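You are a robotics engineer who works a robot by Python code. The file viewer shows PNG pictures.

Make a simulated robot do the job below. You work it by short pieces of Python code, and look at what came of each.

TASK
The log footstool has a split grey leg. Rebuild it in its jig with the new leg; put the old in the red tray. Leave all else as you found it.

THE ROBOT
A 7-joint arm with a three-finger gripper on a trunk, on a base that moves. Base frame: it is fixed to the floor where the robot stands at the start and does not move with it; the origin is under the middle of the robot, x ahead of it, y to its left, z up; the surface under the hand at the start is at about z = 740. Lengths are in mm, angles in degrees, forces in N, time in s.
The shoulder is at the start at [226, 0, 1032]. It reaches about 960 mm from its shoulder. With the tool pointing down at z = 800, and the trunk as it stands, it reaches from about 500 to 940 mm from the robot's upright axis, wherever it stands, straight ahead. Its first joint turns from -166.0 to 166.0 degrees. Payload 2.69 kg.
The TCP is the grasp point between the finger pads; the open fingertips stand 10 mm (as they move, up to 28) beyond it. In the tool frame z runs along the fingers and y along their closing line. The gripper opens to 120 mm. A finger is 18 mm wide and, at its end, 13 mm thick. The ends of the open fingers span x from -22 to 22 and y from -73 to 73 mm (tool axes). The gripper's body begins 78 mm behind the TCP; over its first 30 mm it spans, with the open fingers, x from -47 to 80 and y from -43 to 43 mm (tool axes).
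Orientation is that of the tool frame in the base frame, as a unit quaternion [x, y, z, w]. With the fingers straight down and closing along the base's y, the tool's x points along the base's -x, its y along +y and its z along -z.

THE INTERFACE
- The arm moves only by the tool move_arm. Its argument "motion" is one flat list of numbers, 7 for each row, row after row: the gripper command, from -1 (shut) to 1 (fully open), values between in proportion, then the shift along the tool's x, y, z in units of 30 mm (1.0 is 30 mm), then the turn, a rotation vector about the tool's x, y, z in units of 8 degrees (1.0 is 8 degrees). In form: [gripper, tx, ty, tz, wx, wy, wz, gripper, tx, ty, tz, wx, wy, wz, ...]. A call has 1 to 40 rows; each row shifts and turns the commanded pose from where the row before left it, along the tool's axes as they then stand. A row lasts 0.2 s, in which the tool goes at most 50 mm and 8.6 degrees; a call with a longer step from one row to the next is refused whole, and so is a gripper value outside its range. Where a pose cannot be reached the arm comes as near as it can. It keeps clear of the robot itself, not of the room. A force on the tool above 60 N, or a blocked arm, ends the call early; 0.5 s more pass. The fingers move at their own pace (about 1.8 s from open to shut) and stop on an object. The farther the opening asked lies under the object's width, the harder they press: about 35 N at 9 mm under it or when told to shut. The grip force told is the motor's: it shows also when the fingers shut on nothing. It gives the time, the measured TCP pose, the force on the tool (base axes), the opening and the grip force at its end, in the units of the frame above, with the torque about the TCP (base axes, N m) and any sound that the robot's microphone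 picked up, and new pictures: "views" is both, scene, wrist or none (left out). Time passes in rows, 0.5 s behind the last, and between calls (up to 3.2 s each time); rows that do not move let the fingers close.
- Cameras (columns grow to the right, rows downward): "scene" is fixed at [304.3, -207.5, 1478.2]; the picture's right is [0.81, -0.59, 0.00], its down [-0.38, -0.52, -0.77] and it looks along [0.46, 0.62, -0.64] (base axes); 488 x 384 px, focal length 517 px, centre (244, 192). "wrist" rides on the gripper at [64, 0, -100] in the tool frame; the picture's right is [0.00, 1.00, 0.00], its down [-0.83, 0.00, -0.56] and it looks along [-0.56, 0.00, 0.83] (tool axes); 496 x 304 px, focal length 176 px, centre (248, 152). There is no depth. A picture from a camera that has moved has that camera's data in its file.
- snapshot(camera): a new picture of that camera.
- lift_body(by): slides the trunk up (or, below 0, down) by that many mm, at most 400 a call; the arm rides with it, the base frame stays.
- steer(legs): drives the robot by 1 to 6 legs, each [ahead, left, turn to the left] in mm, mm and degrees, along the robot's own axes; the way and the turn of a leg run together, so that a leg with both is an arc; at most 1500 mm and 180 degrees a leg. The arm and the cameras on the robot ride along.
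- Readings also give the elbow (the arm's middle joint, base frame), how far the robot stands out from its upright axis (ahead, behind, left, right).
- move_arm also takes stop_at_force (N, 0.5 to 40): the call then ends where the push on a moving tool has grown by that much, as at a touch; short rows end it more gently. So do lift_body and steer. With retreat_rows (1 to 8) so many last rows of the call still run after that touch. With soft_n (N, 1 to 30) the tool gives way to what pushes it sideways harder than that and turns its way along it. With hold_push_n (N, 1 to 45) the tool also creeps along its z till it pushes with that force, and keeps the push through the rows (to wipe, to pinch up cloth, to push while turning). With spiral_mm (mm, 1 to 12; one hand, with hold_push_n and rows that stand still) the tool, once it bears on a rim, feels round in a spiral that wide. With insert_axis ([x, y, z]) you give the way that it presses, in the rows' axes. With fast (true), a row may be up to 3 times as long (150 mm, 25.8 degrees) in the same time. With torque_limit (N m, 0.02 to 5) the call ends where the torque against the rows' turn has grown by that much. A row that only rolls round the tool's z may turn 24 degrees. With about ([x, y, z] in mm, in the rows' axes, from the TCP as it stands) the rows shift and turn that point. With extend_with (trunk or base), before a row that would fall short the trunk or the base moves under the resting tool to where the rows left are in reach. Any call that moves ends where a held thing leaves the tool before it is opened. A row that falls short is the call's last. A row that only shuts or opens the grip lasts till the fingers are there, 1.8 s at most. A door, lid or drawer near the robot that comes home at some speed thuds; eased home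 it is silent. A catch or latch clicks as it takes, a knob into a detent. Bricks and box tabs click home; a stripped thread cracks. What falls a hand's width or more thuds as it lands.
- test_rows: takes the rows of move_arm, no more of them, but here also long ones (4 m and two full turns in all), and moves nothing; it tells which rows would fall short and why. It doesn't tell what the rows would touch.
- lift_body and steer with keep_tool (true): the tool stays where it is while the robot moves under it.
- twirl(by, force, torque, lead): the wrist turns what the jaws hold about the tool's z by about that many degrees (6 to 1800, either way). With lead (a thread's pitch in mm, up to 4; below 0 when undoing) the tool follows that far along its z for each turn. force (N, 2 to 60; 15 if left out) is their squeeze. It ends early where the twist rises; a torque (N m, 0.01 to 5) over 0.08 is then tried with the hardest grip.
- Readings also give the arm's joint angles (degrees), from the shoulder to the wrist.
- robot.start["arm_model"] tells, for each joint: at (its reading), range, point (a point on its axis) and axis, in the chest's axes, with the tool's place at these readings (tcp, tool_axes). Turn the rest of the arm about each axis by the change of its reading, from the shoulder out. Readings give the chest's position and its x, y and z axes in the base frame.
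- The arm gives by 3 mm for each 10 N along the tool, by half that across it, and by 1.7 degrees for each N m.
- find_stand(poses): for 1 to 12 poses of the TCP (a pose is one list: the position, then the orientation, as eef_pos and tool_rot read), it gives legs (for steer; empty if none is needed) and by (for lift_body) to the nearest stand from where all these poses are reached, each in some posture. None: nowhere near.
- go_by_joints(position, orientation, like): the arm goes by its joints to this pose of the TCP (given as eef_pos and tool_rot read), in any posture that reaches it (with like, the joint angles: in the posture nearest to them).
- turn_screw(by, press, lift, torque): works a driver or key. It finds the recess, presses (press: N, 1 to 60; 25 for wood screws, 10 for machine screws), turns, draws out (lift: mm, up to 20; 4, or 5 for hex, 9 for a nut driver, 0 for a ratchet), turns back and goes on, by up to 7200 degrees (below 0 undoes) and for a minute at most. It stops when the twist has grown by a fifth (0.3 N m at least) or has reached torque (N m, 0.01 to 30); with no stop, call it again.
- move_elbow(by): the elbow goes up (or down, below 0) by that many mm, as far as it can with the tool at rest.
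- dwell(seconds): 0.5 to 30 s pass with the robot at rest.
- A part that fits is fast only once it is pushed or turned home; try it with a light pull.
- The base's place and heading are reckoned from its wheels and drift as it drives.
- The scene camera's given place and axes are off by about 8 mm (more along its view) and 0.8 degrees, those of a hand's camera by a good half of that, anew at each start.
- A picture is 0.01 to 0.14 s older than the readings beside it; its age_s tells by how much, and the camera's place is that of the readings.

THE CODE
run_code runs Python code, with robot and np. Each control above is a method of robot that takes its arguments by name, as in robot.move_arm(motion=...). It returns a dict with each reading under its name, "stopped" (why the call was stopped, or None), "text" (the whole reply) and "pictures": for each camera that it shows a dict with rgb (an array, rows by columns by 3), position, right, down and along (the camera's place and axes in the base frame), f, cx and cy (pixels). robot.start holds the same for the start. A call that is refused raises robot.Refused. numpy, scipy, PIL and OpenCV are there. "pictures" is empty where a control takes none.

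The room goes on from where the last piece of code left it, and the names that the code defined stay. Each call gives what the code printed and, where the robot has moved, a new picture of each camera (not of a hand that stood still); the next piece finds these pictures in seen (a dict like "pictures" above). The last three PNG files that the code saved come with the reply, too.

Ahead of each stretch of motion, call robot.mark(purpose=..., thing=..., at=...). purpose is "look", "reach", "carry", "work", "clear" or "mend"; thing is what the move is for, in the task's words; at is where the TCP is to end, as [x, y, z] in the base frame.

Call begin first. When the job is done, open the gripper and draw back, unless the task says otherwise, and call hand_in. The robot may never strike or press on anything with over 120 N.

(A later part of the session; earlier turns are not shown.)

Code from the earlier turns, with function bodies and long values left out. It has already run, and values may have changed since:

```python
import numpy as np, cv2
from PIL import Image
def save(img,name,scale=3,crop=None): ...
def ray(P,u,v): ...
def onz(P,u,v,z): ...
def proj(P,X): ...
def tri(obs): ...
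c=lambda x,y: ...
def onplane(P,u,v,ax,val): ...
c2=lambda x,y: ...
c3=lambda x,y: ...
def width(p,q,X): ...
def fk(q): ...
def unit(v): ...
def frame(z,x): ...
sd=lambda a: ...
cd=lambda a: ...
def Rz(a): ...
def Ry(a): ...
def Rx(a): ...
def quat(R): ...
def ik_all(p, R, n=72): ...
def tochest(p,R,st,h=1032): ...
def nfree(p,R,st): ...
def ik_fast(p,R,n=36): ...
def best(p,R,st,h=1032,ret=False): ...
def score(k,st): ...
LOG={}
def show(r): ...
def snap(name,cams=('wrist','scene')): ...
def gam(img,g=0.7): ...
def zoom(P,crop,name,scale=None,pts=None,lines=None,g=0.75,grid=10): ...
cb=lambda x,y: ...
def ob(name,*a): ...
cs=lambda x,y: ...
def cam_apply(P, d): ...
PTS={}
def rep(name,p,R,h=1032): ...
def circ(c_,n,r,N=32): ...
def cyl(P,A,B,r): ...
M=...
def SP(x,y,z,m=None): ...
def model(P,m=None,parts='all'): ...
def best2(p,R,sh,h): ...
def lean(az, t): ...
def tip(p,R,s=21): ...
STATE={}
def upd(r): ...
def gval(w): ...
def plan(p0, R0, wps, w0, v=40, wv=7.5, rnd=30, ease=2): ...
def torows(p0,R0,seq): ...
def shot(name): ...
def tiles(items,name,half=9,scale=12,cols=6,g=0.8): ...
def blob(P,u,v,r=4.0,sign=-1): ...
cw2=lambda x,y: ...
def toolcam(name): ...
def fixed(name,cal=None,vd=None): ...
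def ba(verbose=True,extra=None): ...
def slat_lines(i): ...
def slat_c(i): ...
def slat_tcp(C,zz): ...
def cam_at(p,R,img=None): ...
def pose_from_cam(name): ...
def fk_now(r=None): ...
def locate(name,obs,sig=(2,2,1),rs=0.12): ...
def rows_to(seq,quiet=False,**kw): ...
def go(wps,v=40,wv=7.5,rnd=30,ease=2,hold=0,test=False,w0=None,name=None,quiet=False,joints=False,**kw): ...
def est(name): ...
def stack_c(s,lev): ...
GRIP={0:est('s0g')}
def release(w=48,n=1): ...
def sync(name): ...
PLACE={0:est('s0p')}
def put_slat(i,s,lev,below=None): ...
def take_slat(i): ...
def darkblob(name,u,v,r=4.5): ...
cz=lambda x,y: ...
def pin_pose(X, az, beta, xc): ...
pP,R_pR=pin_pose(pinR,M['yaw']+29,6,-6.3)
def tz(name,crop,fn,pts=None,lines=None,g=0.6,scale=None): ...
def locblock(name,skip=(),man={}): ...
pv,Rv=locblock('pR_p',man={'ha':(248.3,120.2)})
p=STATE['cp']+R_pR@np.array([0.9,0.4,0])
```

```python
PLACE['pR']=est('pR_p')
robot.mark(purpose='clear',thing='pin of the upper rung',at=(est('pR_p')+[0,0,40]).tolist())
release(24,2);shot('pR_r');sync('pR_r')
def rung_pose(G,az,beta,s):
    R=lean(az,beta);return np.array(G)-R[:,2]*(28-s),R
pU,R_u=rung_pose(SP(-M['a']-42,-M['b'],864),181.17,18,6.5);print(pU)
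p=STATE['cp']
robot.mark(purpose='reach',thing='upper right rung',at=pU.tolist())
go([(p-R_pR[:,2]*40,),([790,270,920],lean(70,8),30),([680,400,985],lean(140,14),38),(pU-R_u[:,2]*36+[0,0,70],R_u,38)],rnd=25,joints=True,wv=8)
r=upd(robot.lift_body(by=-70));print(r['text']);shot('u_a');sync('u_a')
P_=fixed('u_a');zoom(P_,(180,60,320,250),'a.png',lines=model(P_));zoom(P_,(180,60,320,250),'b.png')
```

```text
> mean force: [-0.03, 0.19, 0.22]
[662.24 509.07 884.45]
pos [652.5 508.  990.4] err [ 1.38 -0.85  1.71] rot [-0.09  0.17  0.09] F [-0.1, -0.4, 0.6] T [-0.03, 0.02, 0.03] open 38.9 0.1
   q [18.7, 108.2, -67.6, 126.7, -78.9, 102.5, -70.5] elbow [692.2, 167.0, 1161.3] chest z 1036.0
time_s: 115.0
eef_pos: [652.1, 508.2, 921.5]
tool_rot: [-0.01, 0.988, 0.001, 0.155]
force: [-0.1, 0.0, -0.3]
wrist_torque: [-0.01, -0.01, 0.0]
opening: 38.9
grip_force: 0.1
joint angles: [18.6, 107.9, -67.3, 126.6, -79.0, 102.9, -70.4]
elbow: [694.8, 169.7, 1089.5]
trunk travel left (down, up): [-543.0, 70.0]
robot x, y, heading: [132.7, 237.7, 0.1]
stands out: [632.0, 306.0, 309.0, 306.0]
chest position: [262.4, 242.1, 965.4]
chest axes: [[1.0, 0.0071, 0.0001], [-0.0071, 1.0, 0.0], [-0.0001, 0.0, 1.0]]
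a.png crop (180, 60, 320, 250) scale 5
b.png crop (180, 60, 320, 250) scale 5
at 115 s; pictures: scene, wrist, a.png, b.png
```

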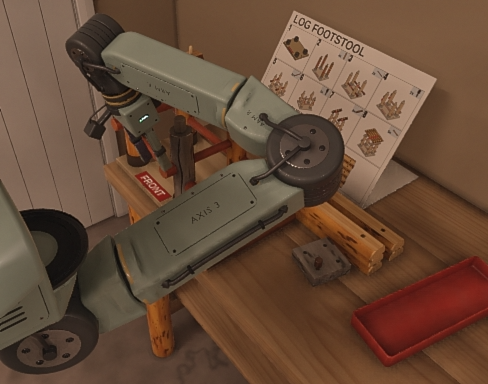

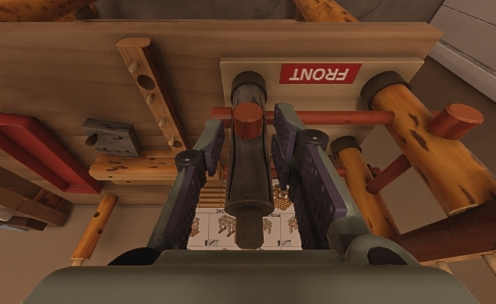

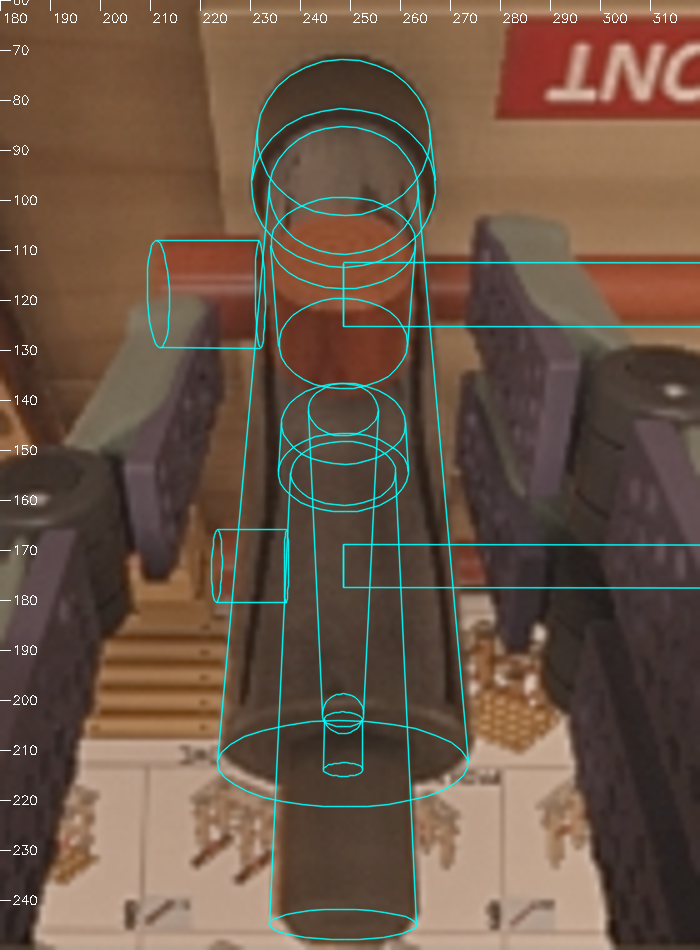

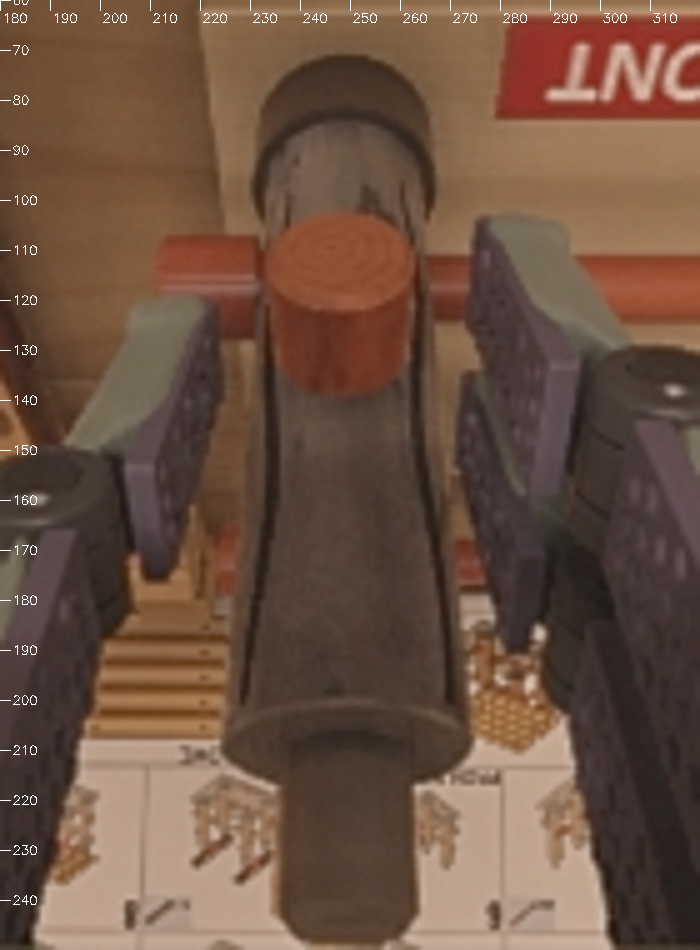

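```python
def toS(X): return Rz(-M['yaw'])@(np.array(X)-SP(0,0,0))
Pa=cam_at(est('u_a'),pose_from_cam('u_a')[1])
for z in(862,864,866): print('face',toS(onz(Pa,247.9,112.2,z)),'r',np.linalg.norm(onz(Pa,262.7,112.2,z)-onz(Pa,247.9,112.2,z)),'inner top',toS(onz(Pa,248,139,z+13.5)))
for z in(944,946): print('shoulder front',toS(onz(Pa,249,200,z)),toS(onz(Pa,224,209.5,z)),toS(onz(Pa,274.3,209.5,z)))
print('cup front',toS(onz(Pa,249,70.9,756)),toS(onz(Pa,249,70.9,754)))
Sx=dict(fixed('S'));Sx['rgb']=LOG['b_p_s']['rgb']
M.update(lh=23.5,zt=944.5)
zoom(Sx,(150,110,215,220),'a.png',lines=model(Sx))
ax_u=Rz(M['yaw'])@np.array([1.,0,0]);ax_l=Rz(M['yaw'])@np.array([0,1.,0])
go([(pU,),(pU-ax_u*215,),(pU-ax_u*215+[0,0,60],)],test=True,v=25,rnd=0)
```

```text
face [-107.54 -101.87  862.  ] r 14.313463249482766 inner top [ -83.98 -101.78  875.5 ]
face [-109.16 -101.86  864.  ] r 14.101895949999742 inner top [ -86.17 -101.76  877.5 ]
face [-110.78 -101.84  866.  ] r 13.890328650516551 inner top [ -88.36 -101.75  879.5 ]
shoulder front [ -91.09 -100.79  944.  ] [ -71.16 -121.79  944.  ] [-71.44 -79.5  944.  ]
shoulder front [ -95.83 -100.81  946.  ] [ -76.64 -121.02  946.  ] [-76.91 -80.31 946.  ]
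cup front [ -94.21 -100.73  756.  ] [ -93.19 -100.72  754.  ]
a.png crop (150, 110, 215, 220) scale 9
15 every row is in reach
at 115 s; pictures: scene, wrist, a.png
```

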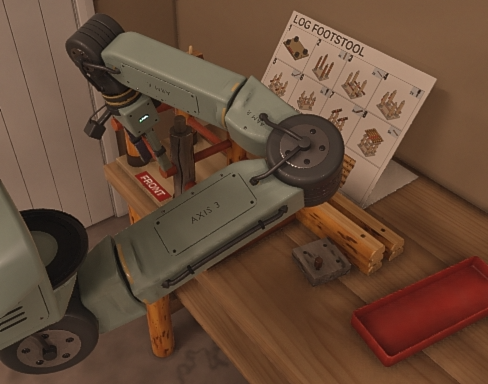

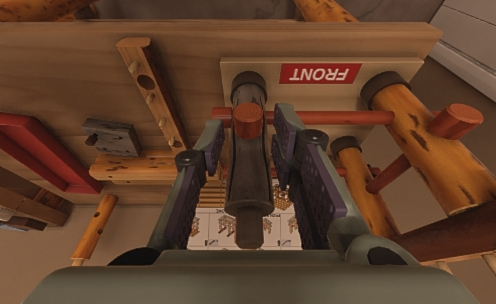

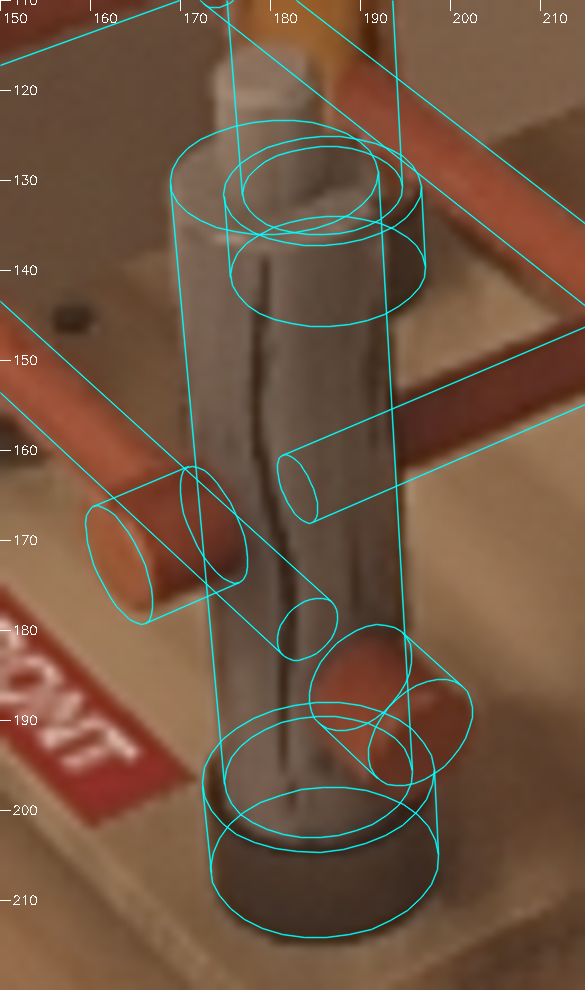

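```python
M.update(lh=22.7,rh=14,zu=864.3,zl=823.8)
pU,R_u=rung_pose(SP(-M['a']-41.3,-101.7,864.3),181.17,18,6.5);print(pU)
go([(pU-R_u[:,2]*14,),],v=14,ease=1,name='u_b');sync('u_b')
go([(pU,)],v=5,ease=0,stop_at_force=4)
r=rows_to([(STATE['cp'],R_u,16)]*2);shot('u_g');GRIP['u']=est('u_g');print(GRIP['u'])
tz('u_g',(195,85,305,255),'a.png',pts=[[x,0,28] for x in(22,9,0,-9,-22)])
```

```text
[662.96 508.29 884.75]
pos [658.9 506.8 896.6] err [ 0.27 -1.4  -1.46] rot [-0.07  0.17 -0.02] F [-0.3, 0.0, 0.0] T [0.0, -0.01, 0.05] open 38.9 0.0
pos [661.3 507.8 884.5] err [-1.66 -0.49 -0.25] rot [-0.07  0.17 -0.02] F [0.4, 0.0, 0.3] T [0.01, 0.02, -0.03] open 38.9 0.0
pos [661.3 507.8 884.6] err [-1.66 -0.49 -0.15] rot [-0.09  0.17  0.09] F [0.2, -0.2, -0.6] T [0.01, -0.02, 0.03] open 27.1 35.1
  > mean force: [-0.41, 0.01, 0.01]
[662.04 508.61 885.18]
a.png crop (195, 85, 305, 255) scale 5
at 118 s; pictures: scene, wrist, a.png
```

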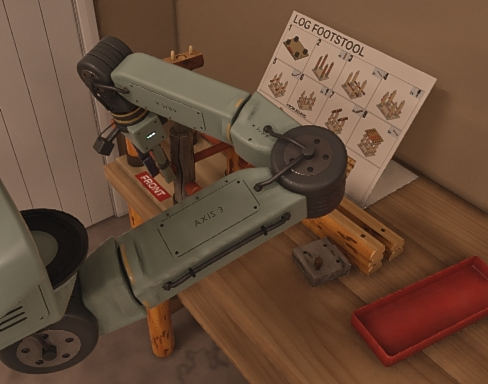

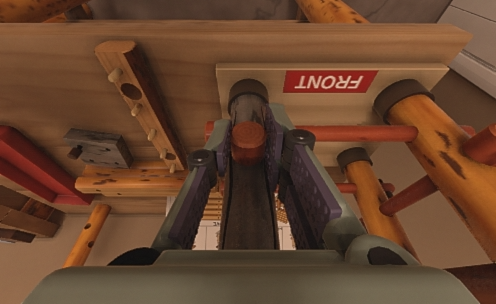

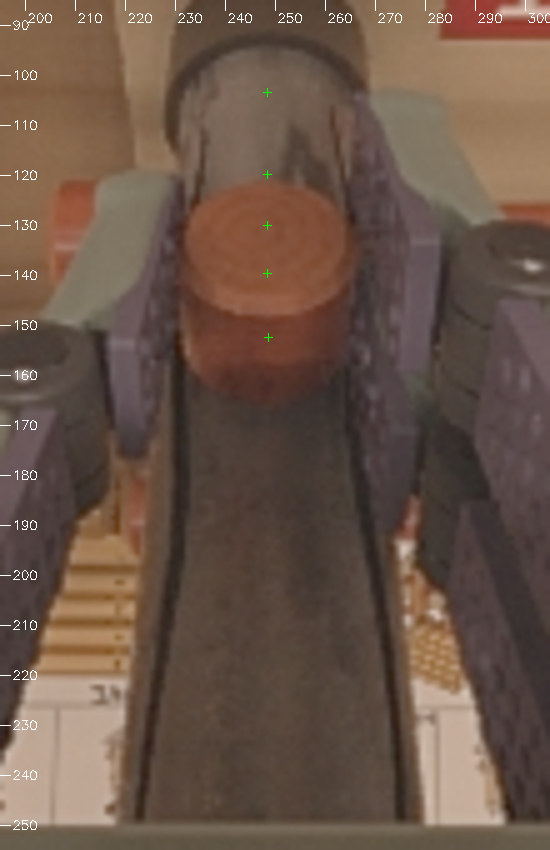

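```python
p0=STATE['cp'].copy();U0=p0.copy()
robot.mark(purpose='work',thing='upper right rung',at=(est('u_g')-ax_u*207).tolist())
r=go([(p0-ax_u*72,)],v=5,ease=0,stop_at_force=15,name='u_1',joints=True)
print(toS(est('u_1'))-toS(est('u_g')))
if not r['stopped'] and np.linalg.norm(r['force'])<8:
    r=go([(p0-ax_u*140,)],v=5,ease=0,stop_at_force=15,name='u_2',joints=True)
    print(toS(est('u_2'))-toS(est('u_g')))
Image.fromarray(np.hstack([tz(n,(205,110,295,255),None,scale=6) for n in('u_1','u_2') if n+'_w' in LOG])).save('a.png')
```

```text
pos [590.6 506.2 884.4] err [-0.37 -0.62 -0.35] rot [ 0.05  0.17 -0.  ] F [-0.2, 0.2, -0.5] T [0.0, 0.03, 0.03] open 27.1 35.0
   q [14.5, 108.5, -69.6, 135.5, -77.7, 100.2, -57.6] elbow [699.5, 193.1, 1089.3] chest z 965.4
[-71.84   0.25   0.17]
pos [522.6 505.3 885.4] err [-0.39 -0.13  0.65] rot [0.27 0.28 0.03] F [-0.2, -0.7, 0.3] T [0.01, 0.03, 0.0] open 26.5 34.3
   q [7.6, 112.3, -67.3, 140.2, -71.5, 98.7, -45.2] elbow [693.7, 229.4, 1118.9] chest z 965.4
[-139.5     0.05    0.55]
None crop (205, 110, 295, 255) scale 6
None crop (205, 110, 295, 255) scale 6
at 125 s; pictures: scene, wrist, a.png
```

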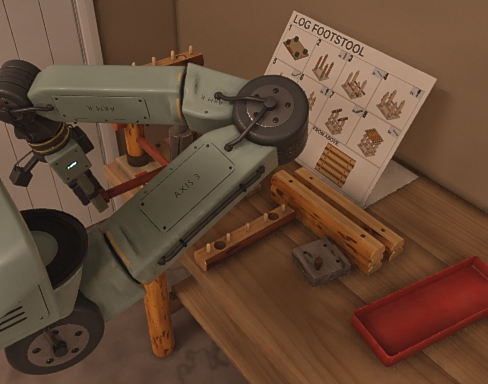

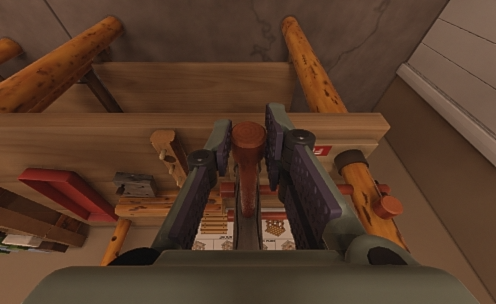

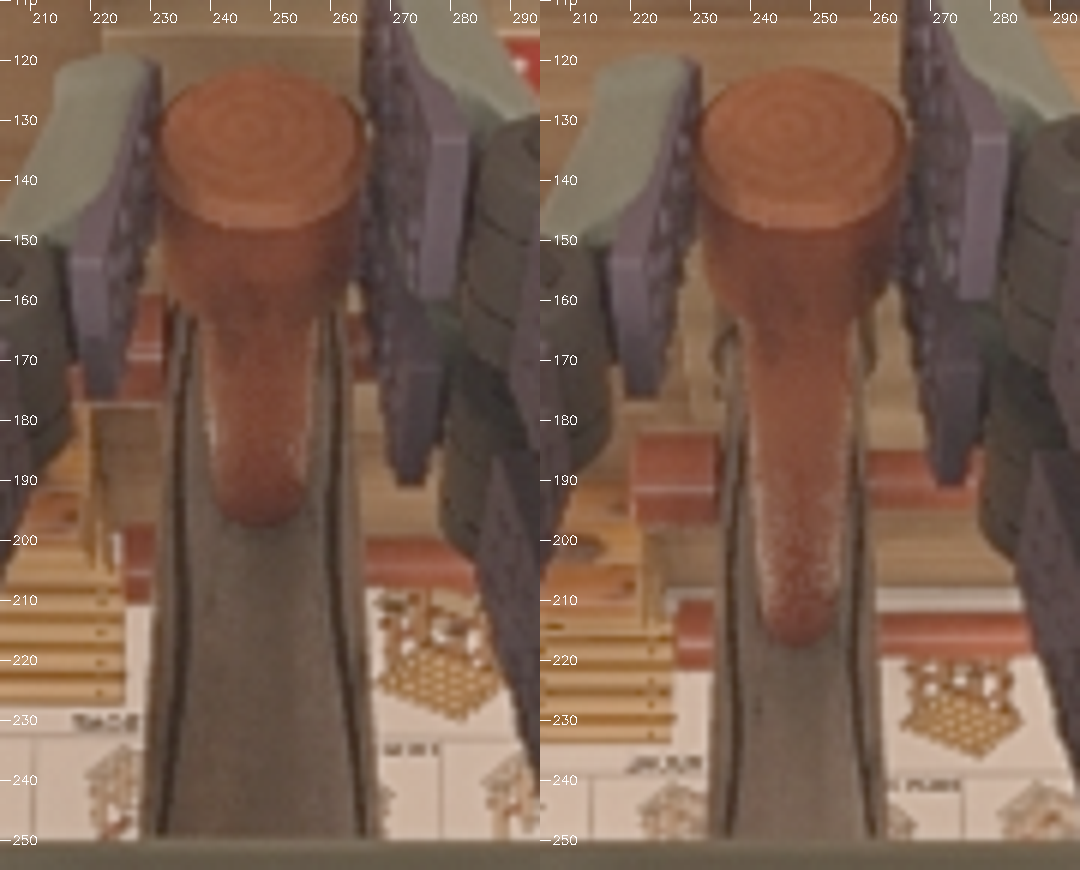

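```python
r=go([(p0-ax_u*210,)],v=5,ease=0,stop_at_force=15,name='u_3',joints=True)
print(toS(est('u_3'))-toS(est('u_g')))
tz('u_3',(220,170,280,255),'a.png',scale=11)
zoom(LOG['u_3_s'],(40,100,220,240),'b.png')
```

```text
pos [452.7 502.8 884.8] err [-0.3  -1.2   0.05] rot [0.27 0.28 0.03] F [0.0, 0.4, 0.5] T [0.0, 0.05, 0.01] open 26.5 34.3
   q [-4.5, 113.4, -65.9, 142.9, -66.3, 100.0, -30.2] elbow [680.8, 300.4, 1120.8] chest z 965.9
[-209.33   -0.99   -0.78]
a.png crop (220, 170, 280, 255) scale 11
b.png crop (40, 100, 220, 240) scale 7
at 128 s; pictures: scene, wrist, a.png, b.png
```

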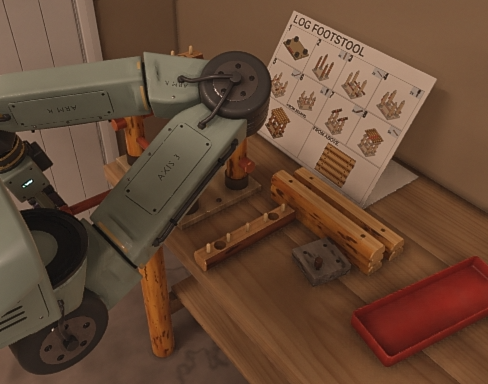

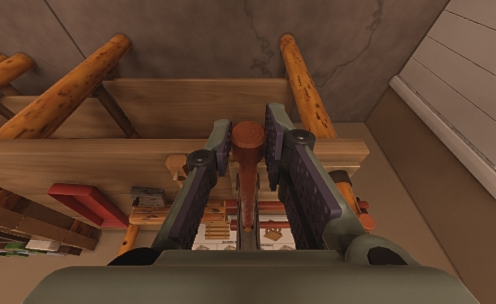

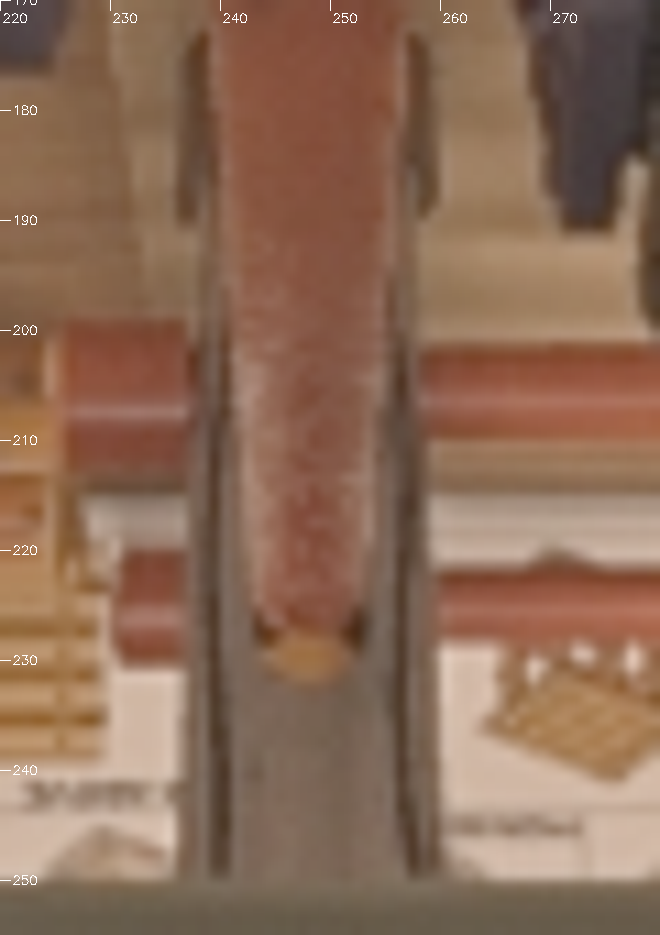

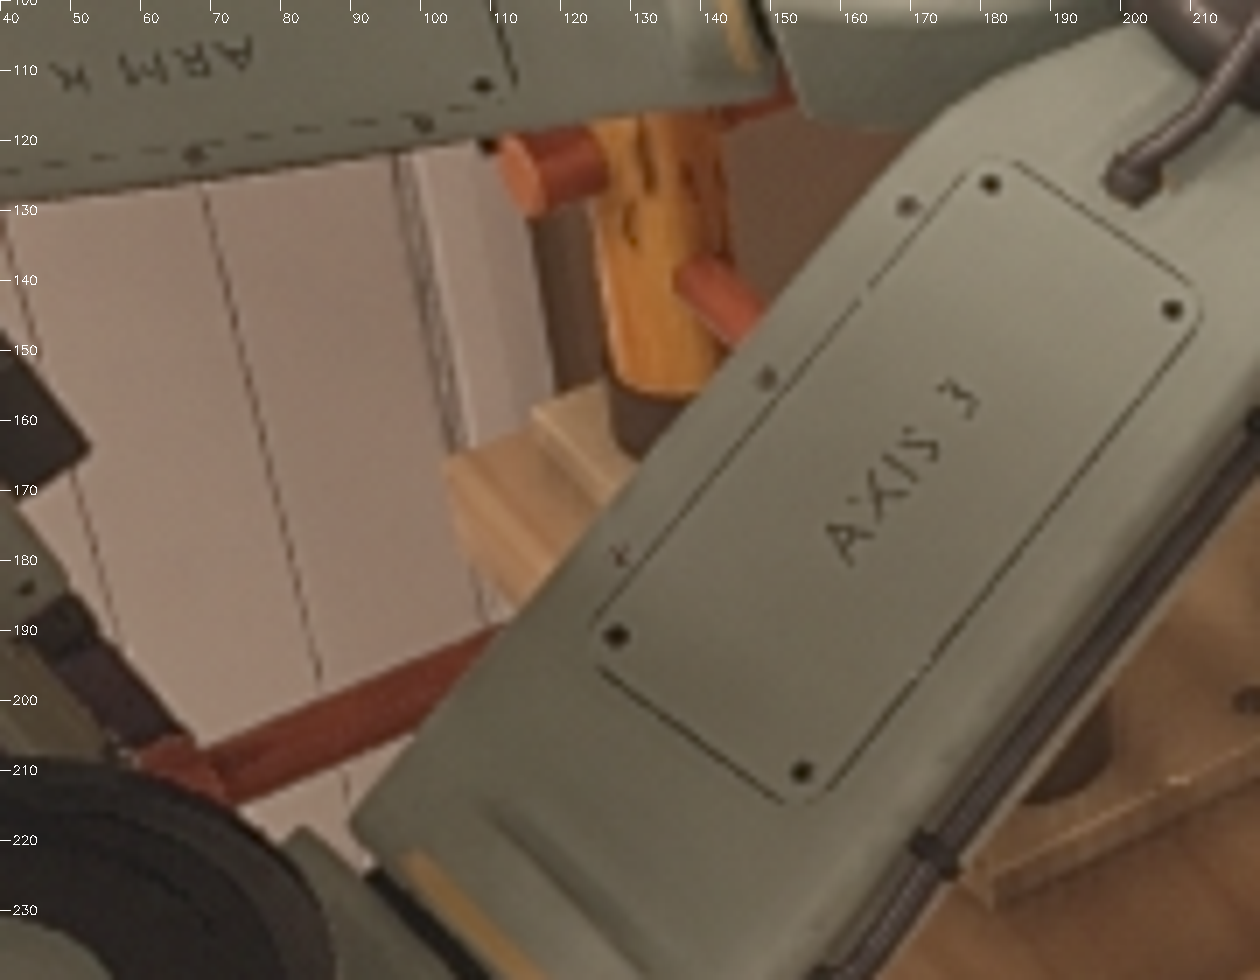

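```python
sync('u_3');p=STATE['cp']
R_ut=lean(91,16.3);pUt=np.array([742,157,775.3])
robot.mark(purpose='carry',thing='upper right rung',at=pUt.tolist())
wp=[(p+[2,0,6],lean(168,18)),([560,470,905],lean(150,18)),([680,380,900],lean(120,17)),([738,220,860],lean(95,16.3)),(pUt+[0,0,45],R_ut),(pUt+[0,0,10],R_ut)]
go(wp,test=True,v=35,wv=6,rnd=20)
go(wp,v=35,wv=6,rnd=20,joints=True,name='u_k');sync('u_k')
r=go([(pUt+[0,0,6],),(pUt+[0,0,-6],)],v=2.5,ease=0,rnd=0,stop_at_force=3,name='u_p');print(est('u_p'))
Image.fromarray(np.hstack([tz(n,(205,110,295,255),None,scale=6) for n in('u_k','u_p')])).save('a.png')
```

```text
21 every row is in reach
pos [740.8 157.3 783.7] err [-1.2  0.3 -1.6] rot [ 0.44  0.22 -0.05] F [-0.3, -0.7, 0.7] T [0.06, 0.0, -0.01] open 26.5 34.5
   q [68.1, 102.6, -89.0, 127.6, -87.5, 96.7, -31.7] elbow [527.8, -69.8, 1046.1] chest z 967.5
pos [741.3 157.7 772.6] err [-0.7  0.7  3.3] rot [ 0.44  0.22 -0.05] F [0.0, 0.7, 0.1] T [0.09, 0.03, 0.0] open 26.5 34.2
  > stopped in row 6: the force on the tool changed by as much as was asked; the commanded pose now lies on the row's line, as far along as the tool got
[741.54 157.78 773.43]
None crop (205, 110, 295, 255) scale 6
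None crop (205, 110, 295, 255) scale 6
at 135 s; pictures: scene, wrist, a.png
```

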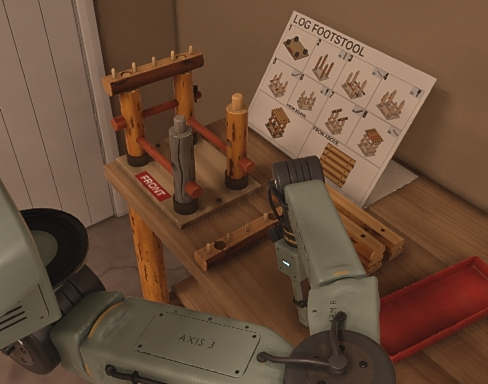

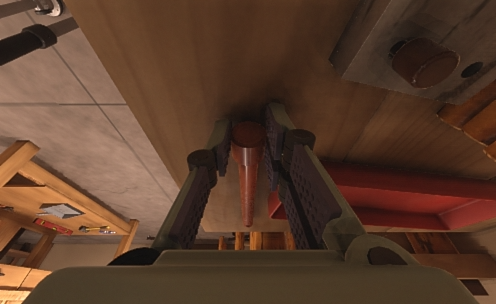

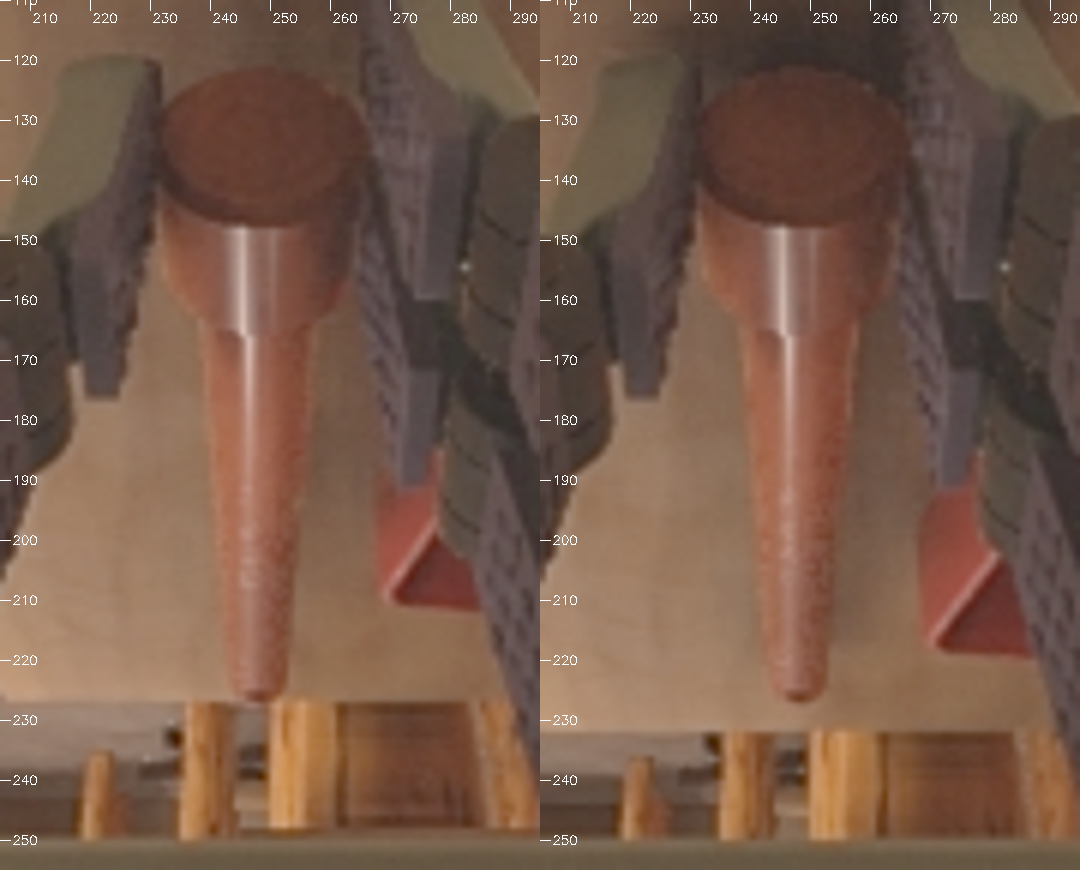

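```python
PLACE['u']=est('u_p')
robot.mark(purpose='clear',thing='upper right rung',at=(est('u_p')+[0,10,40]).tolist())
release(37,2);shot('u_r')
Image.fromarray(np.hstack([tz(n,(215,110,285,240),None,scale=8) for n in('u_p','u_r')])).save('a.png')
for n in ('u_2','u_3','u_a'):
    P_=fixed(n);print(n,proj(P_,SP(-M['a'],M['b']+30.5,842)))
Image.fromarray(np.hstack([zoom(fixed(n),cr,None,scale=8,lines=model(fixed(n))) for n,cr in(('u_a',(426,90,496,170)),('u_2',(350,150,420,230)))])).save('b.png')
```

```text
> mean force: [-0.27, 0.11, 0.41]
None crop (215, 110, 285, 240) scale 8
None crop (215, 110, 285, 240) scale 8
u_2 [386.56 200.12]
u_3 [365.68 215.34]
u_a [439.54 128.34]
None crop (426, 90, 496, 170) scale 8
None crop (350, 150, 420, 230) scale 8
at 135 s; pictures: scene, wrist, a.png, b.png
```

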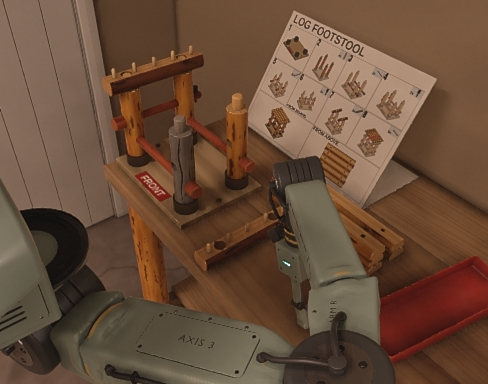

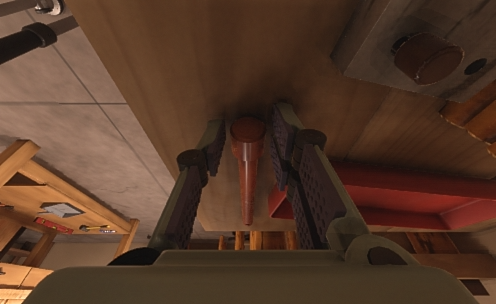

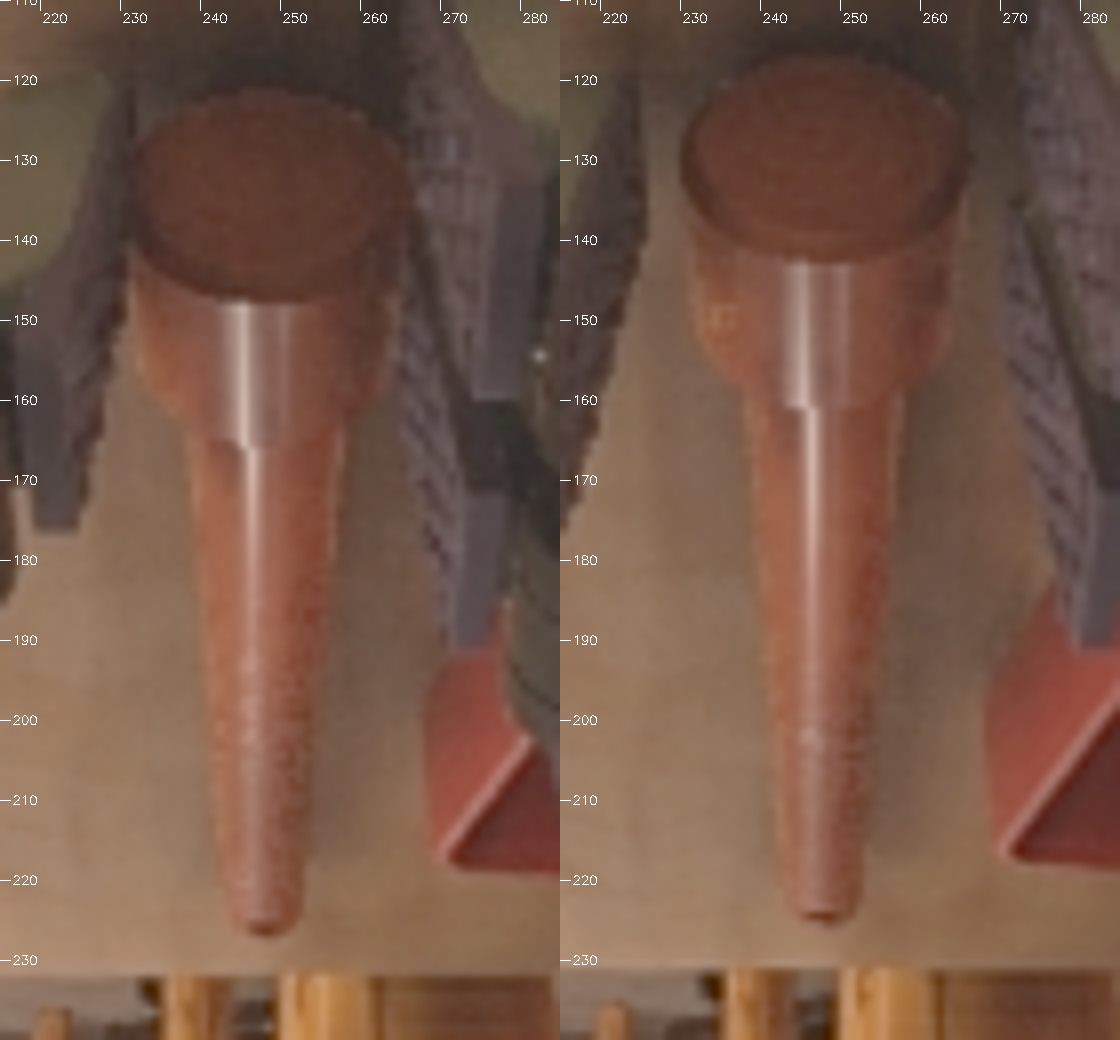

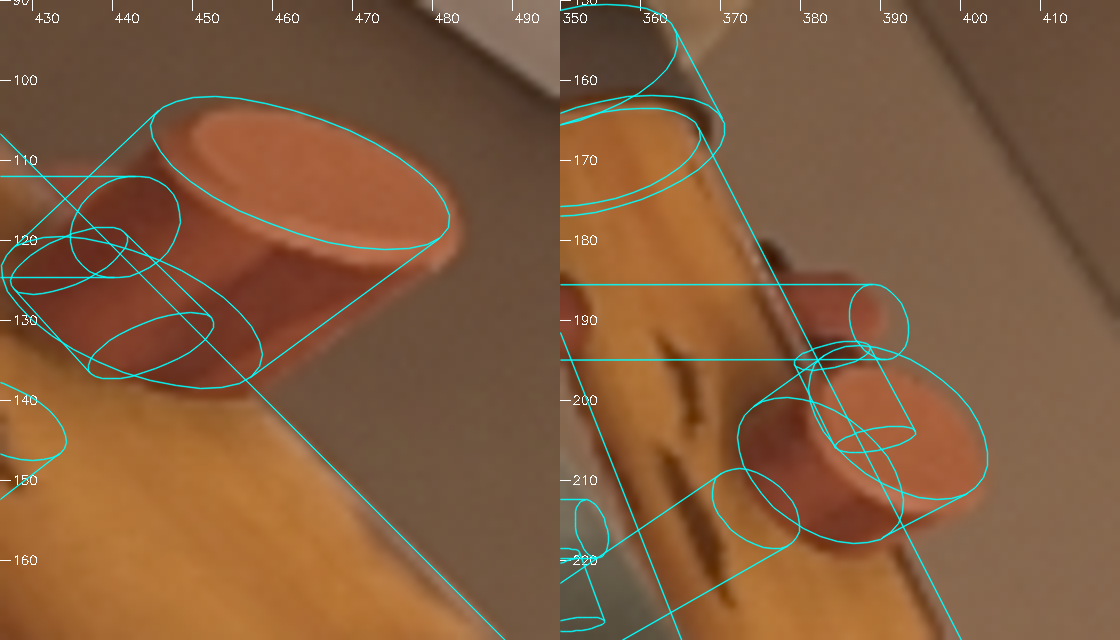

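```python
r=upd(robot.lift_body(by=66));shot('u_up');sync('u_up');print(STATE['cp'],r['chest position'])
pinL=SP(-M['a'],M['b']+29.5,837.3)
pPL,R_pL=pin_pose(pinL,M['yaw']+90+28,28,-5);print(pinL,pPL)
robot.mark(purpose='reach',thing='pin of the lower rung',at=pPL.tolist())
wp=[([720,230,900],lean(95,17),30),([580,520,925],lean(112,24),22),([590,745,925],R_pL),([650,800,920],),(pPL-R_pL[:,2]*36,)]
go(wp,test=True,rnd=30)
go(wp,rnd=30,joints=True,name='pL_a',hold=1)
P_=fixed('pL_a');zoom(P_,(190,60,310,220),'a.png',lines=model(P_));zoom(P_,(190,60,310,220),'b.png',g=.6)
save(gam(LOG['u_up_w']['rgb']),'c.png',2)
```

```text
[741.3  157.47 838.81] [261.9, 240.8, 1034.7]
[706.15 741.32 837.3 ] [697.59 756.65 859.68]
22 every row is in reach
pos [691.  771.  894.3] err [ 1.65 -0.41  2.84] rot [ 0.36  0.36 -0.36] F [0.1, 0.3, 0.3] T [0.01, -0.02, 0.0] open 21.5 0.1
   q [-42.8, 104.5, -108.4, 48.4, -81.3, 110.1, -32.5] elbow [597.3, 507.9, 1111.6] chest z 1034.7
a.png crop (190, 60, 310, 220) scale 6
b.png crop (190, 60, 310, 220) scale 6
at 141 s; pictures: scene, wrist, a.png, b.png, c.png
```

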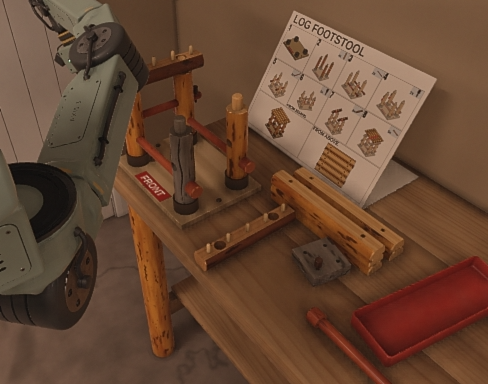

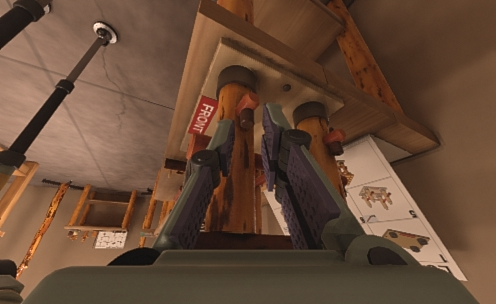

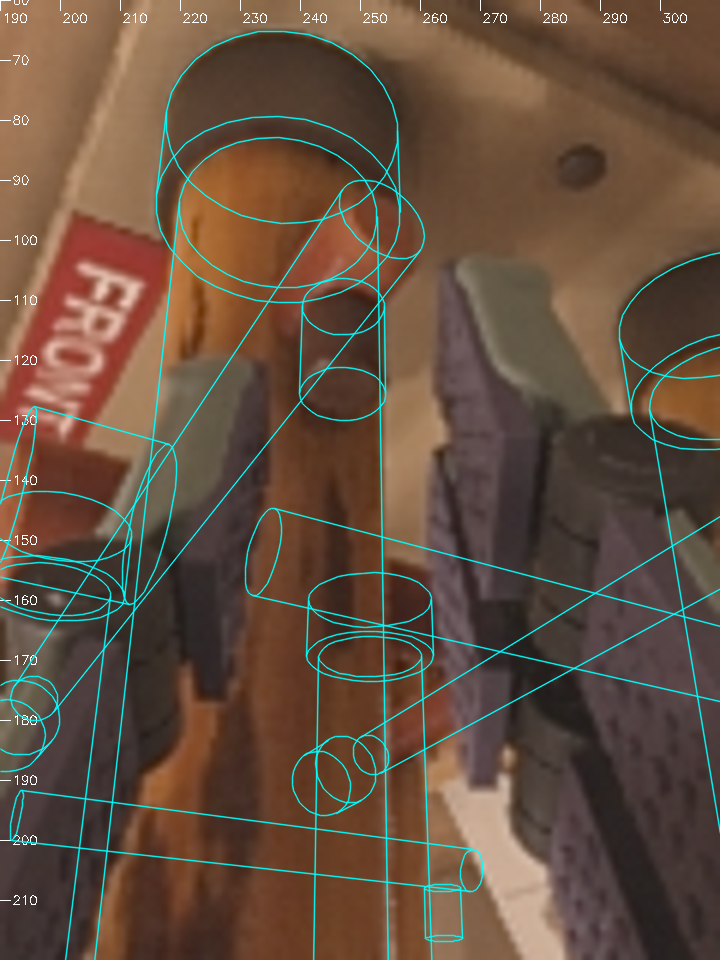

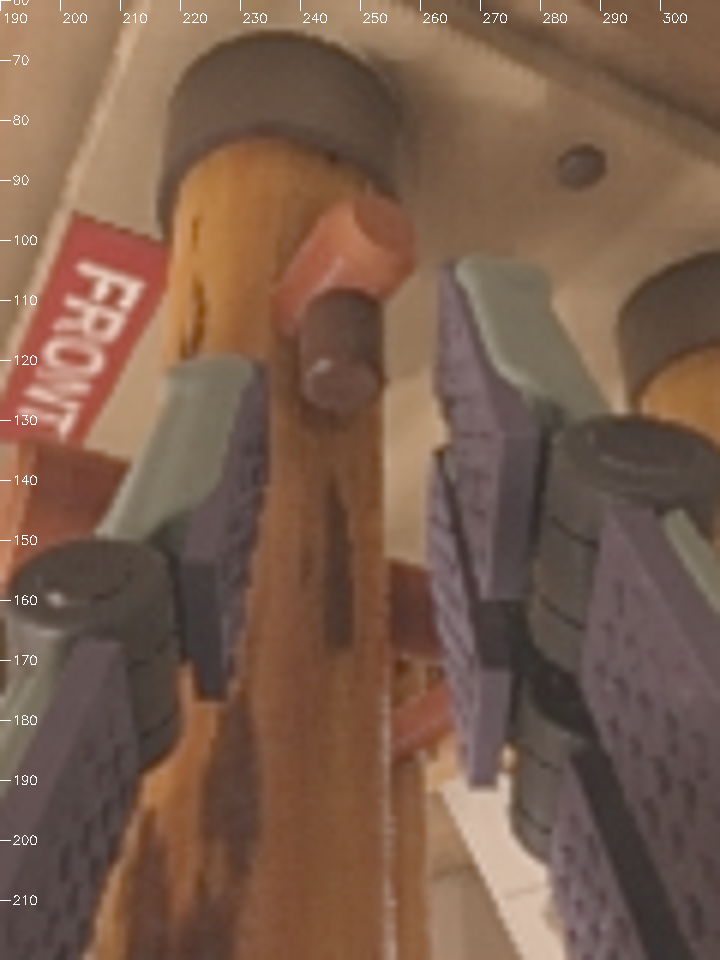

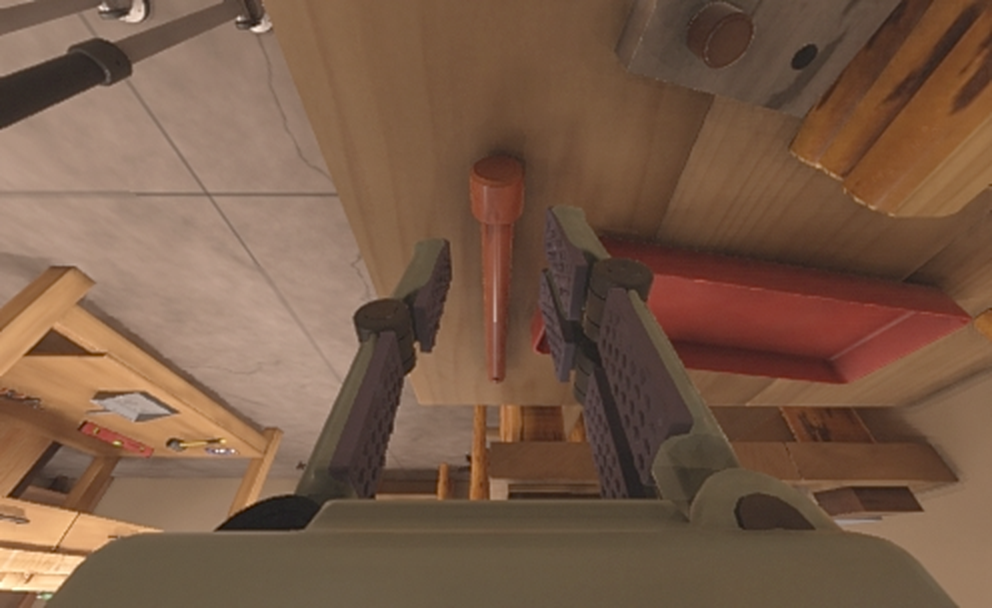

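```python
Pa=cam_at(est('pL_a'),pose_from_cam('pL_a')[1])
for z in(848,850,852): print(z,toS(onz(Pa,246.8,124.3,z)),'bottom edge',toS(onz(Pa,247,108.3,z-17)))
sync('pL_a')
X=onz(Pa,246.8,124.3,849.5);pinL=np.r_[X[:2],837.3]
pPL,R_pL=pin_pose(pinL,M['yaw']+90+28,28,-5);print(pinL,pPL)
go([(pPL-R_pL[:,2]*14,)],v=7,ease=0,name='pL_b',stop_at_force=4)
print(est('pL_b')-(pPL-R_pL[:,2]*14))
Rv=pose_from_cam('pL_b')[1];pv=est('pL_b')
L=[(c_-pv)@Rv for c_ in cyl(fixed('pL_b'),np.r_[X[:2],832],X,7)]
tz('pL_b',(205,85,295,215),'a.png',pts=[[x,0,28] for x in(9,0,-4,-9,-22)],lines=L)
```

```text
848 [-66.58 130.78 848.  ] bottom edge [-68.31 134.37 831.  ]
850 [-67.75 133.08 850.  ] bottom edge [-69.29 136.3  833.  ]
852 [-68.92 135.38 852.  ] bottom edge [-70.27 138.22 835.  ]
[704.95 743.4  837.3 ] [696.39 758.73 859.68]
pos [691.6 761.9 871.5] err [-1.59 -2.57 -0.54] rot [ 0.4   0.21 -0.33] F [0.0, 0.1, -0.7] T [-0.02, 0.04, 0.0] open 21.5 0.1
[-1.24 -0.56 -0.32]
a.png crop (205, 85, 295, 215) scale 7
at 143 s; pictures: scene, wrist, a.png
```

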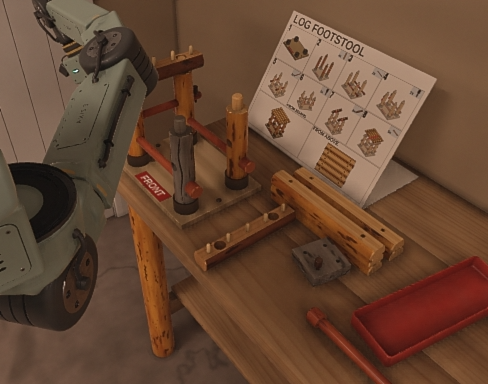

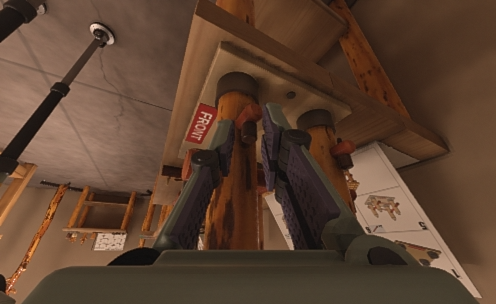

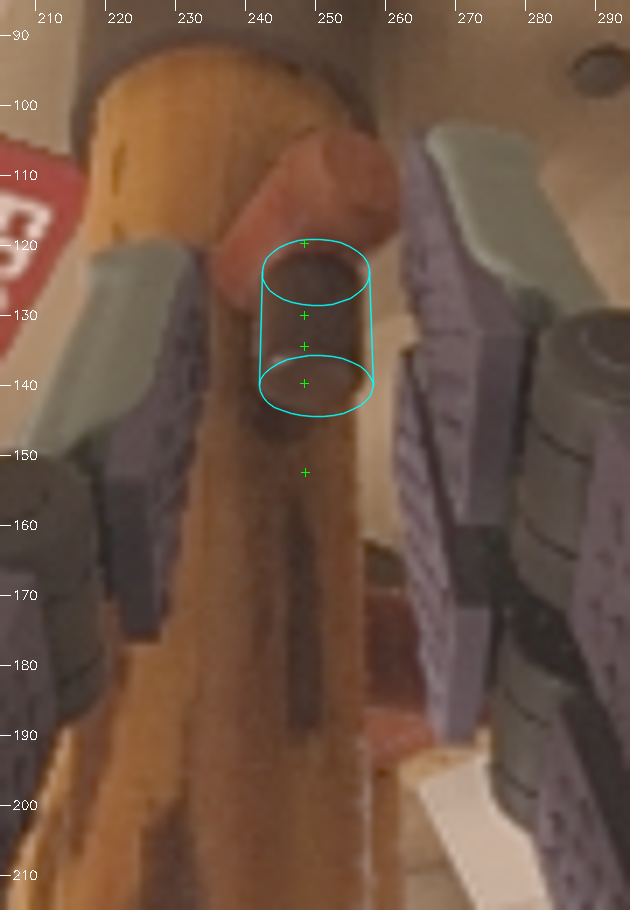

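```python
p=STATE['cp']+R_pL@np.array([0,0.6,13.5])
r=go([(p,)],v=4,ease=0,stop_at_force=3)
r=rows_to([(STATE['cp'],R_pL,3)]*2);shot('pL_g');GRIP['pL']=est('pL_g');print(GRIP['pL'])
ims=[tz('pL_g',(215,85,285,175),None,scale=9)]
if 11<r['opening']<16 and np.linalg.norm(r['force'])<12:
    robot.mark(purpose='work',thing='pin of the lower rung',at=(est('pL_g')+[0,0,29]).tolist())
    r=go([(STATE['cp']+[0,0,29],)],v=5,ease=0,stop_at_force=12,name='pL_u',hold=1);print(est('pL_u'))
    ims.append(tz('pL_u',(215,85,285,175),None,scale=9))
Image.fromarray(np.hstack(ims)).save('a.png')
```

```text
pos [695.5 757.7 860.1] err [-1.3  -1.53 -0.02] rot [ 0.36  0.36 -0.36] F [0.3, -0.7, -0.7] T [-0.01, 0.03, 0.03] open 21.5 0.2
pos [695.2 757.8 860. ] err [-1.6  -1.43 -0.12] rot [0.4  0.43 0.21] F [-0.3, -0.3, -0.2] T [0.01, 0.03, 0.0] open 14.0 32.1
  > mean force: [0.15, 0.15, 0.14]
[695.81 757.84 860.02]
None crop (215, 85, 285, 175) scale 9
pos [695.2 757.6 889.1] err [-1.6  -1.63 -0.02] rot [0.4  0.43 0.21] F [-0.1, -0.3, -0.3] T [-0.01, 0.01, 0.01] open 14.0 32.7
[695.37 758.94 888.9 ]
None crop (215, 85, 285, 175) scale 9
at 147 s; pictures: scene, wrist, a.png
```

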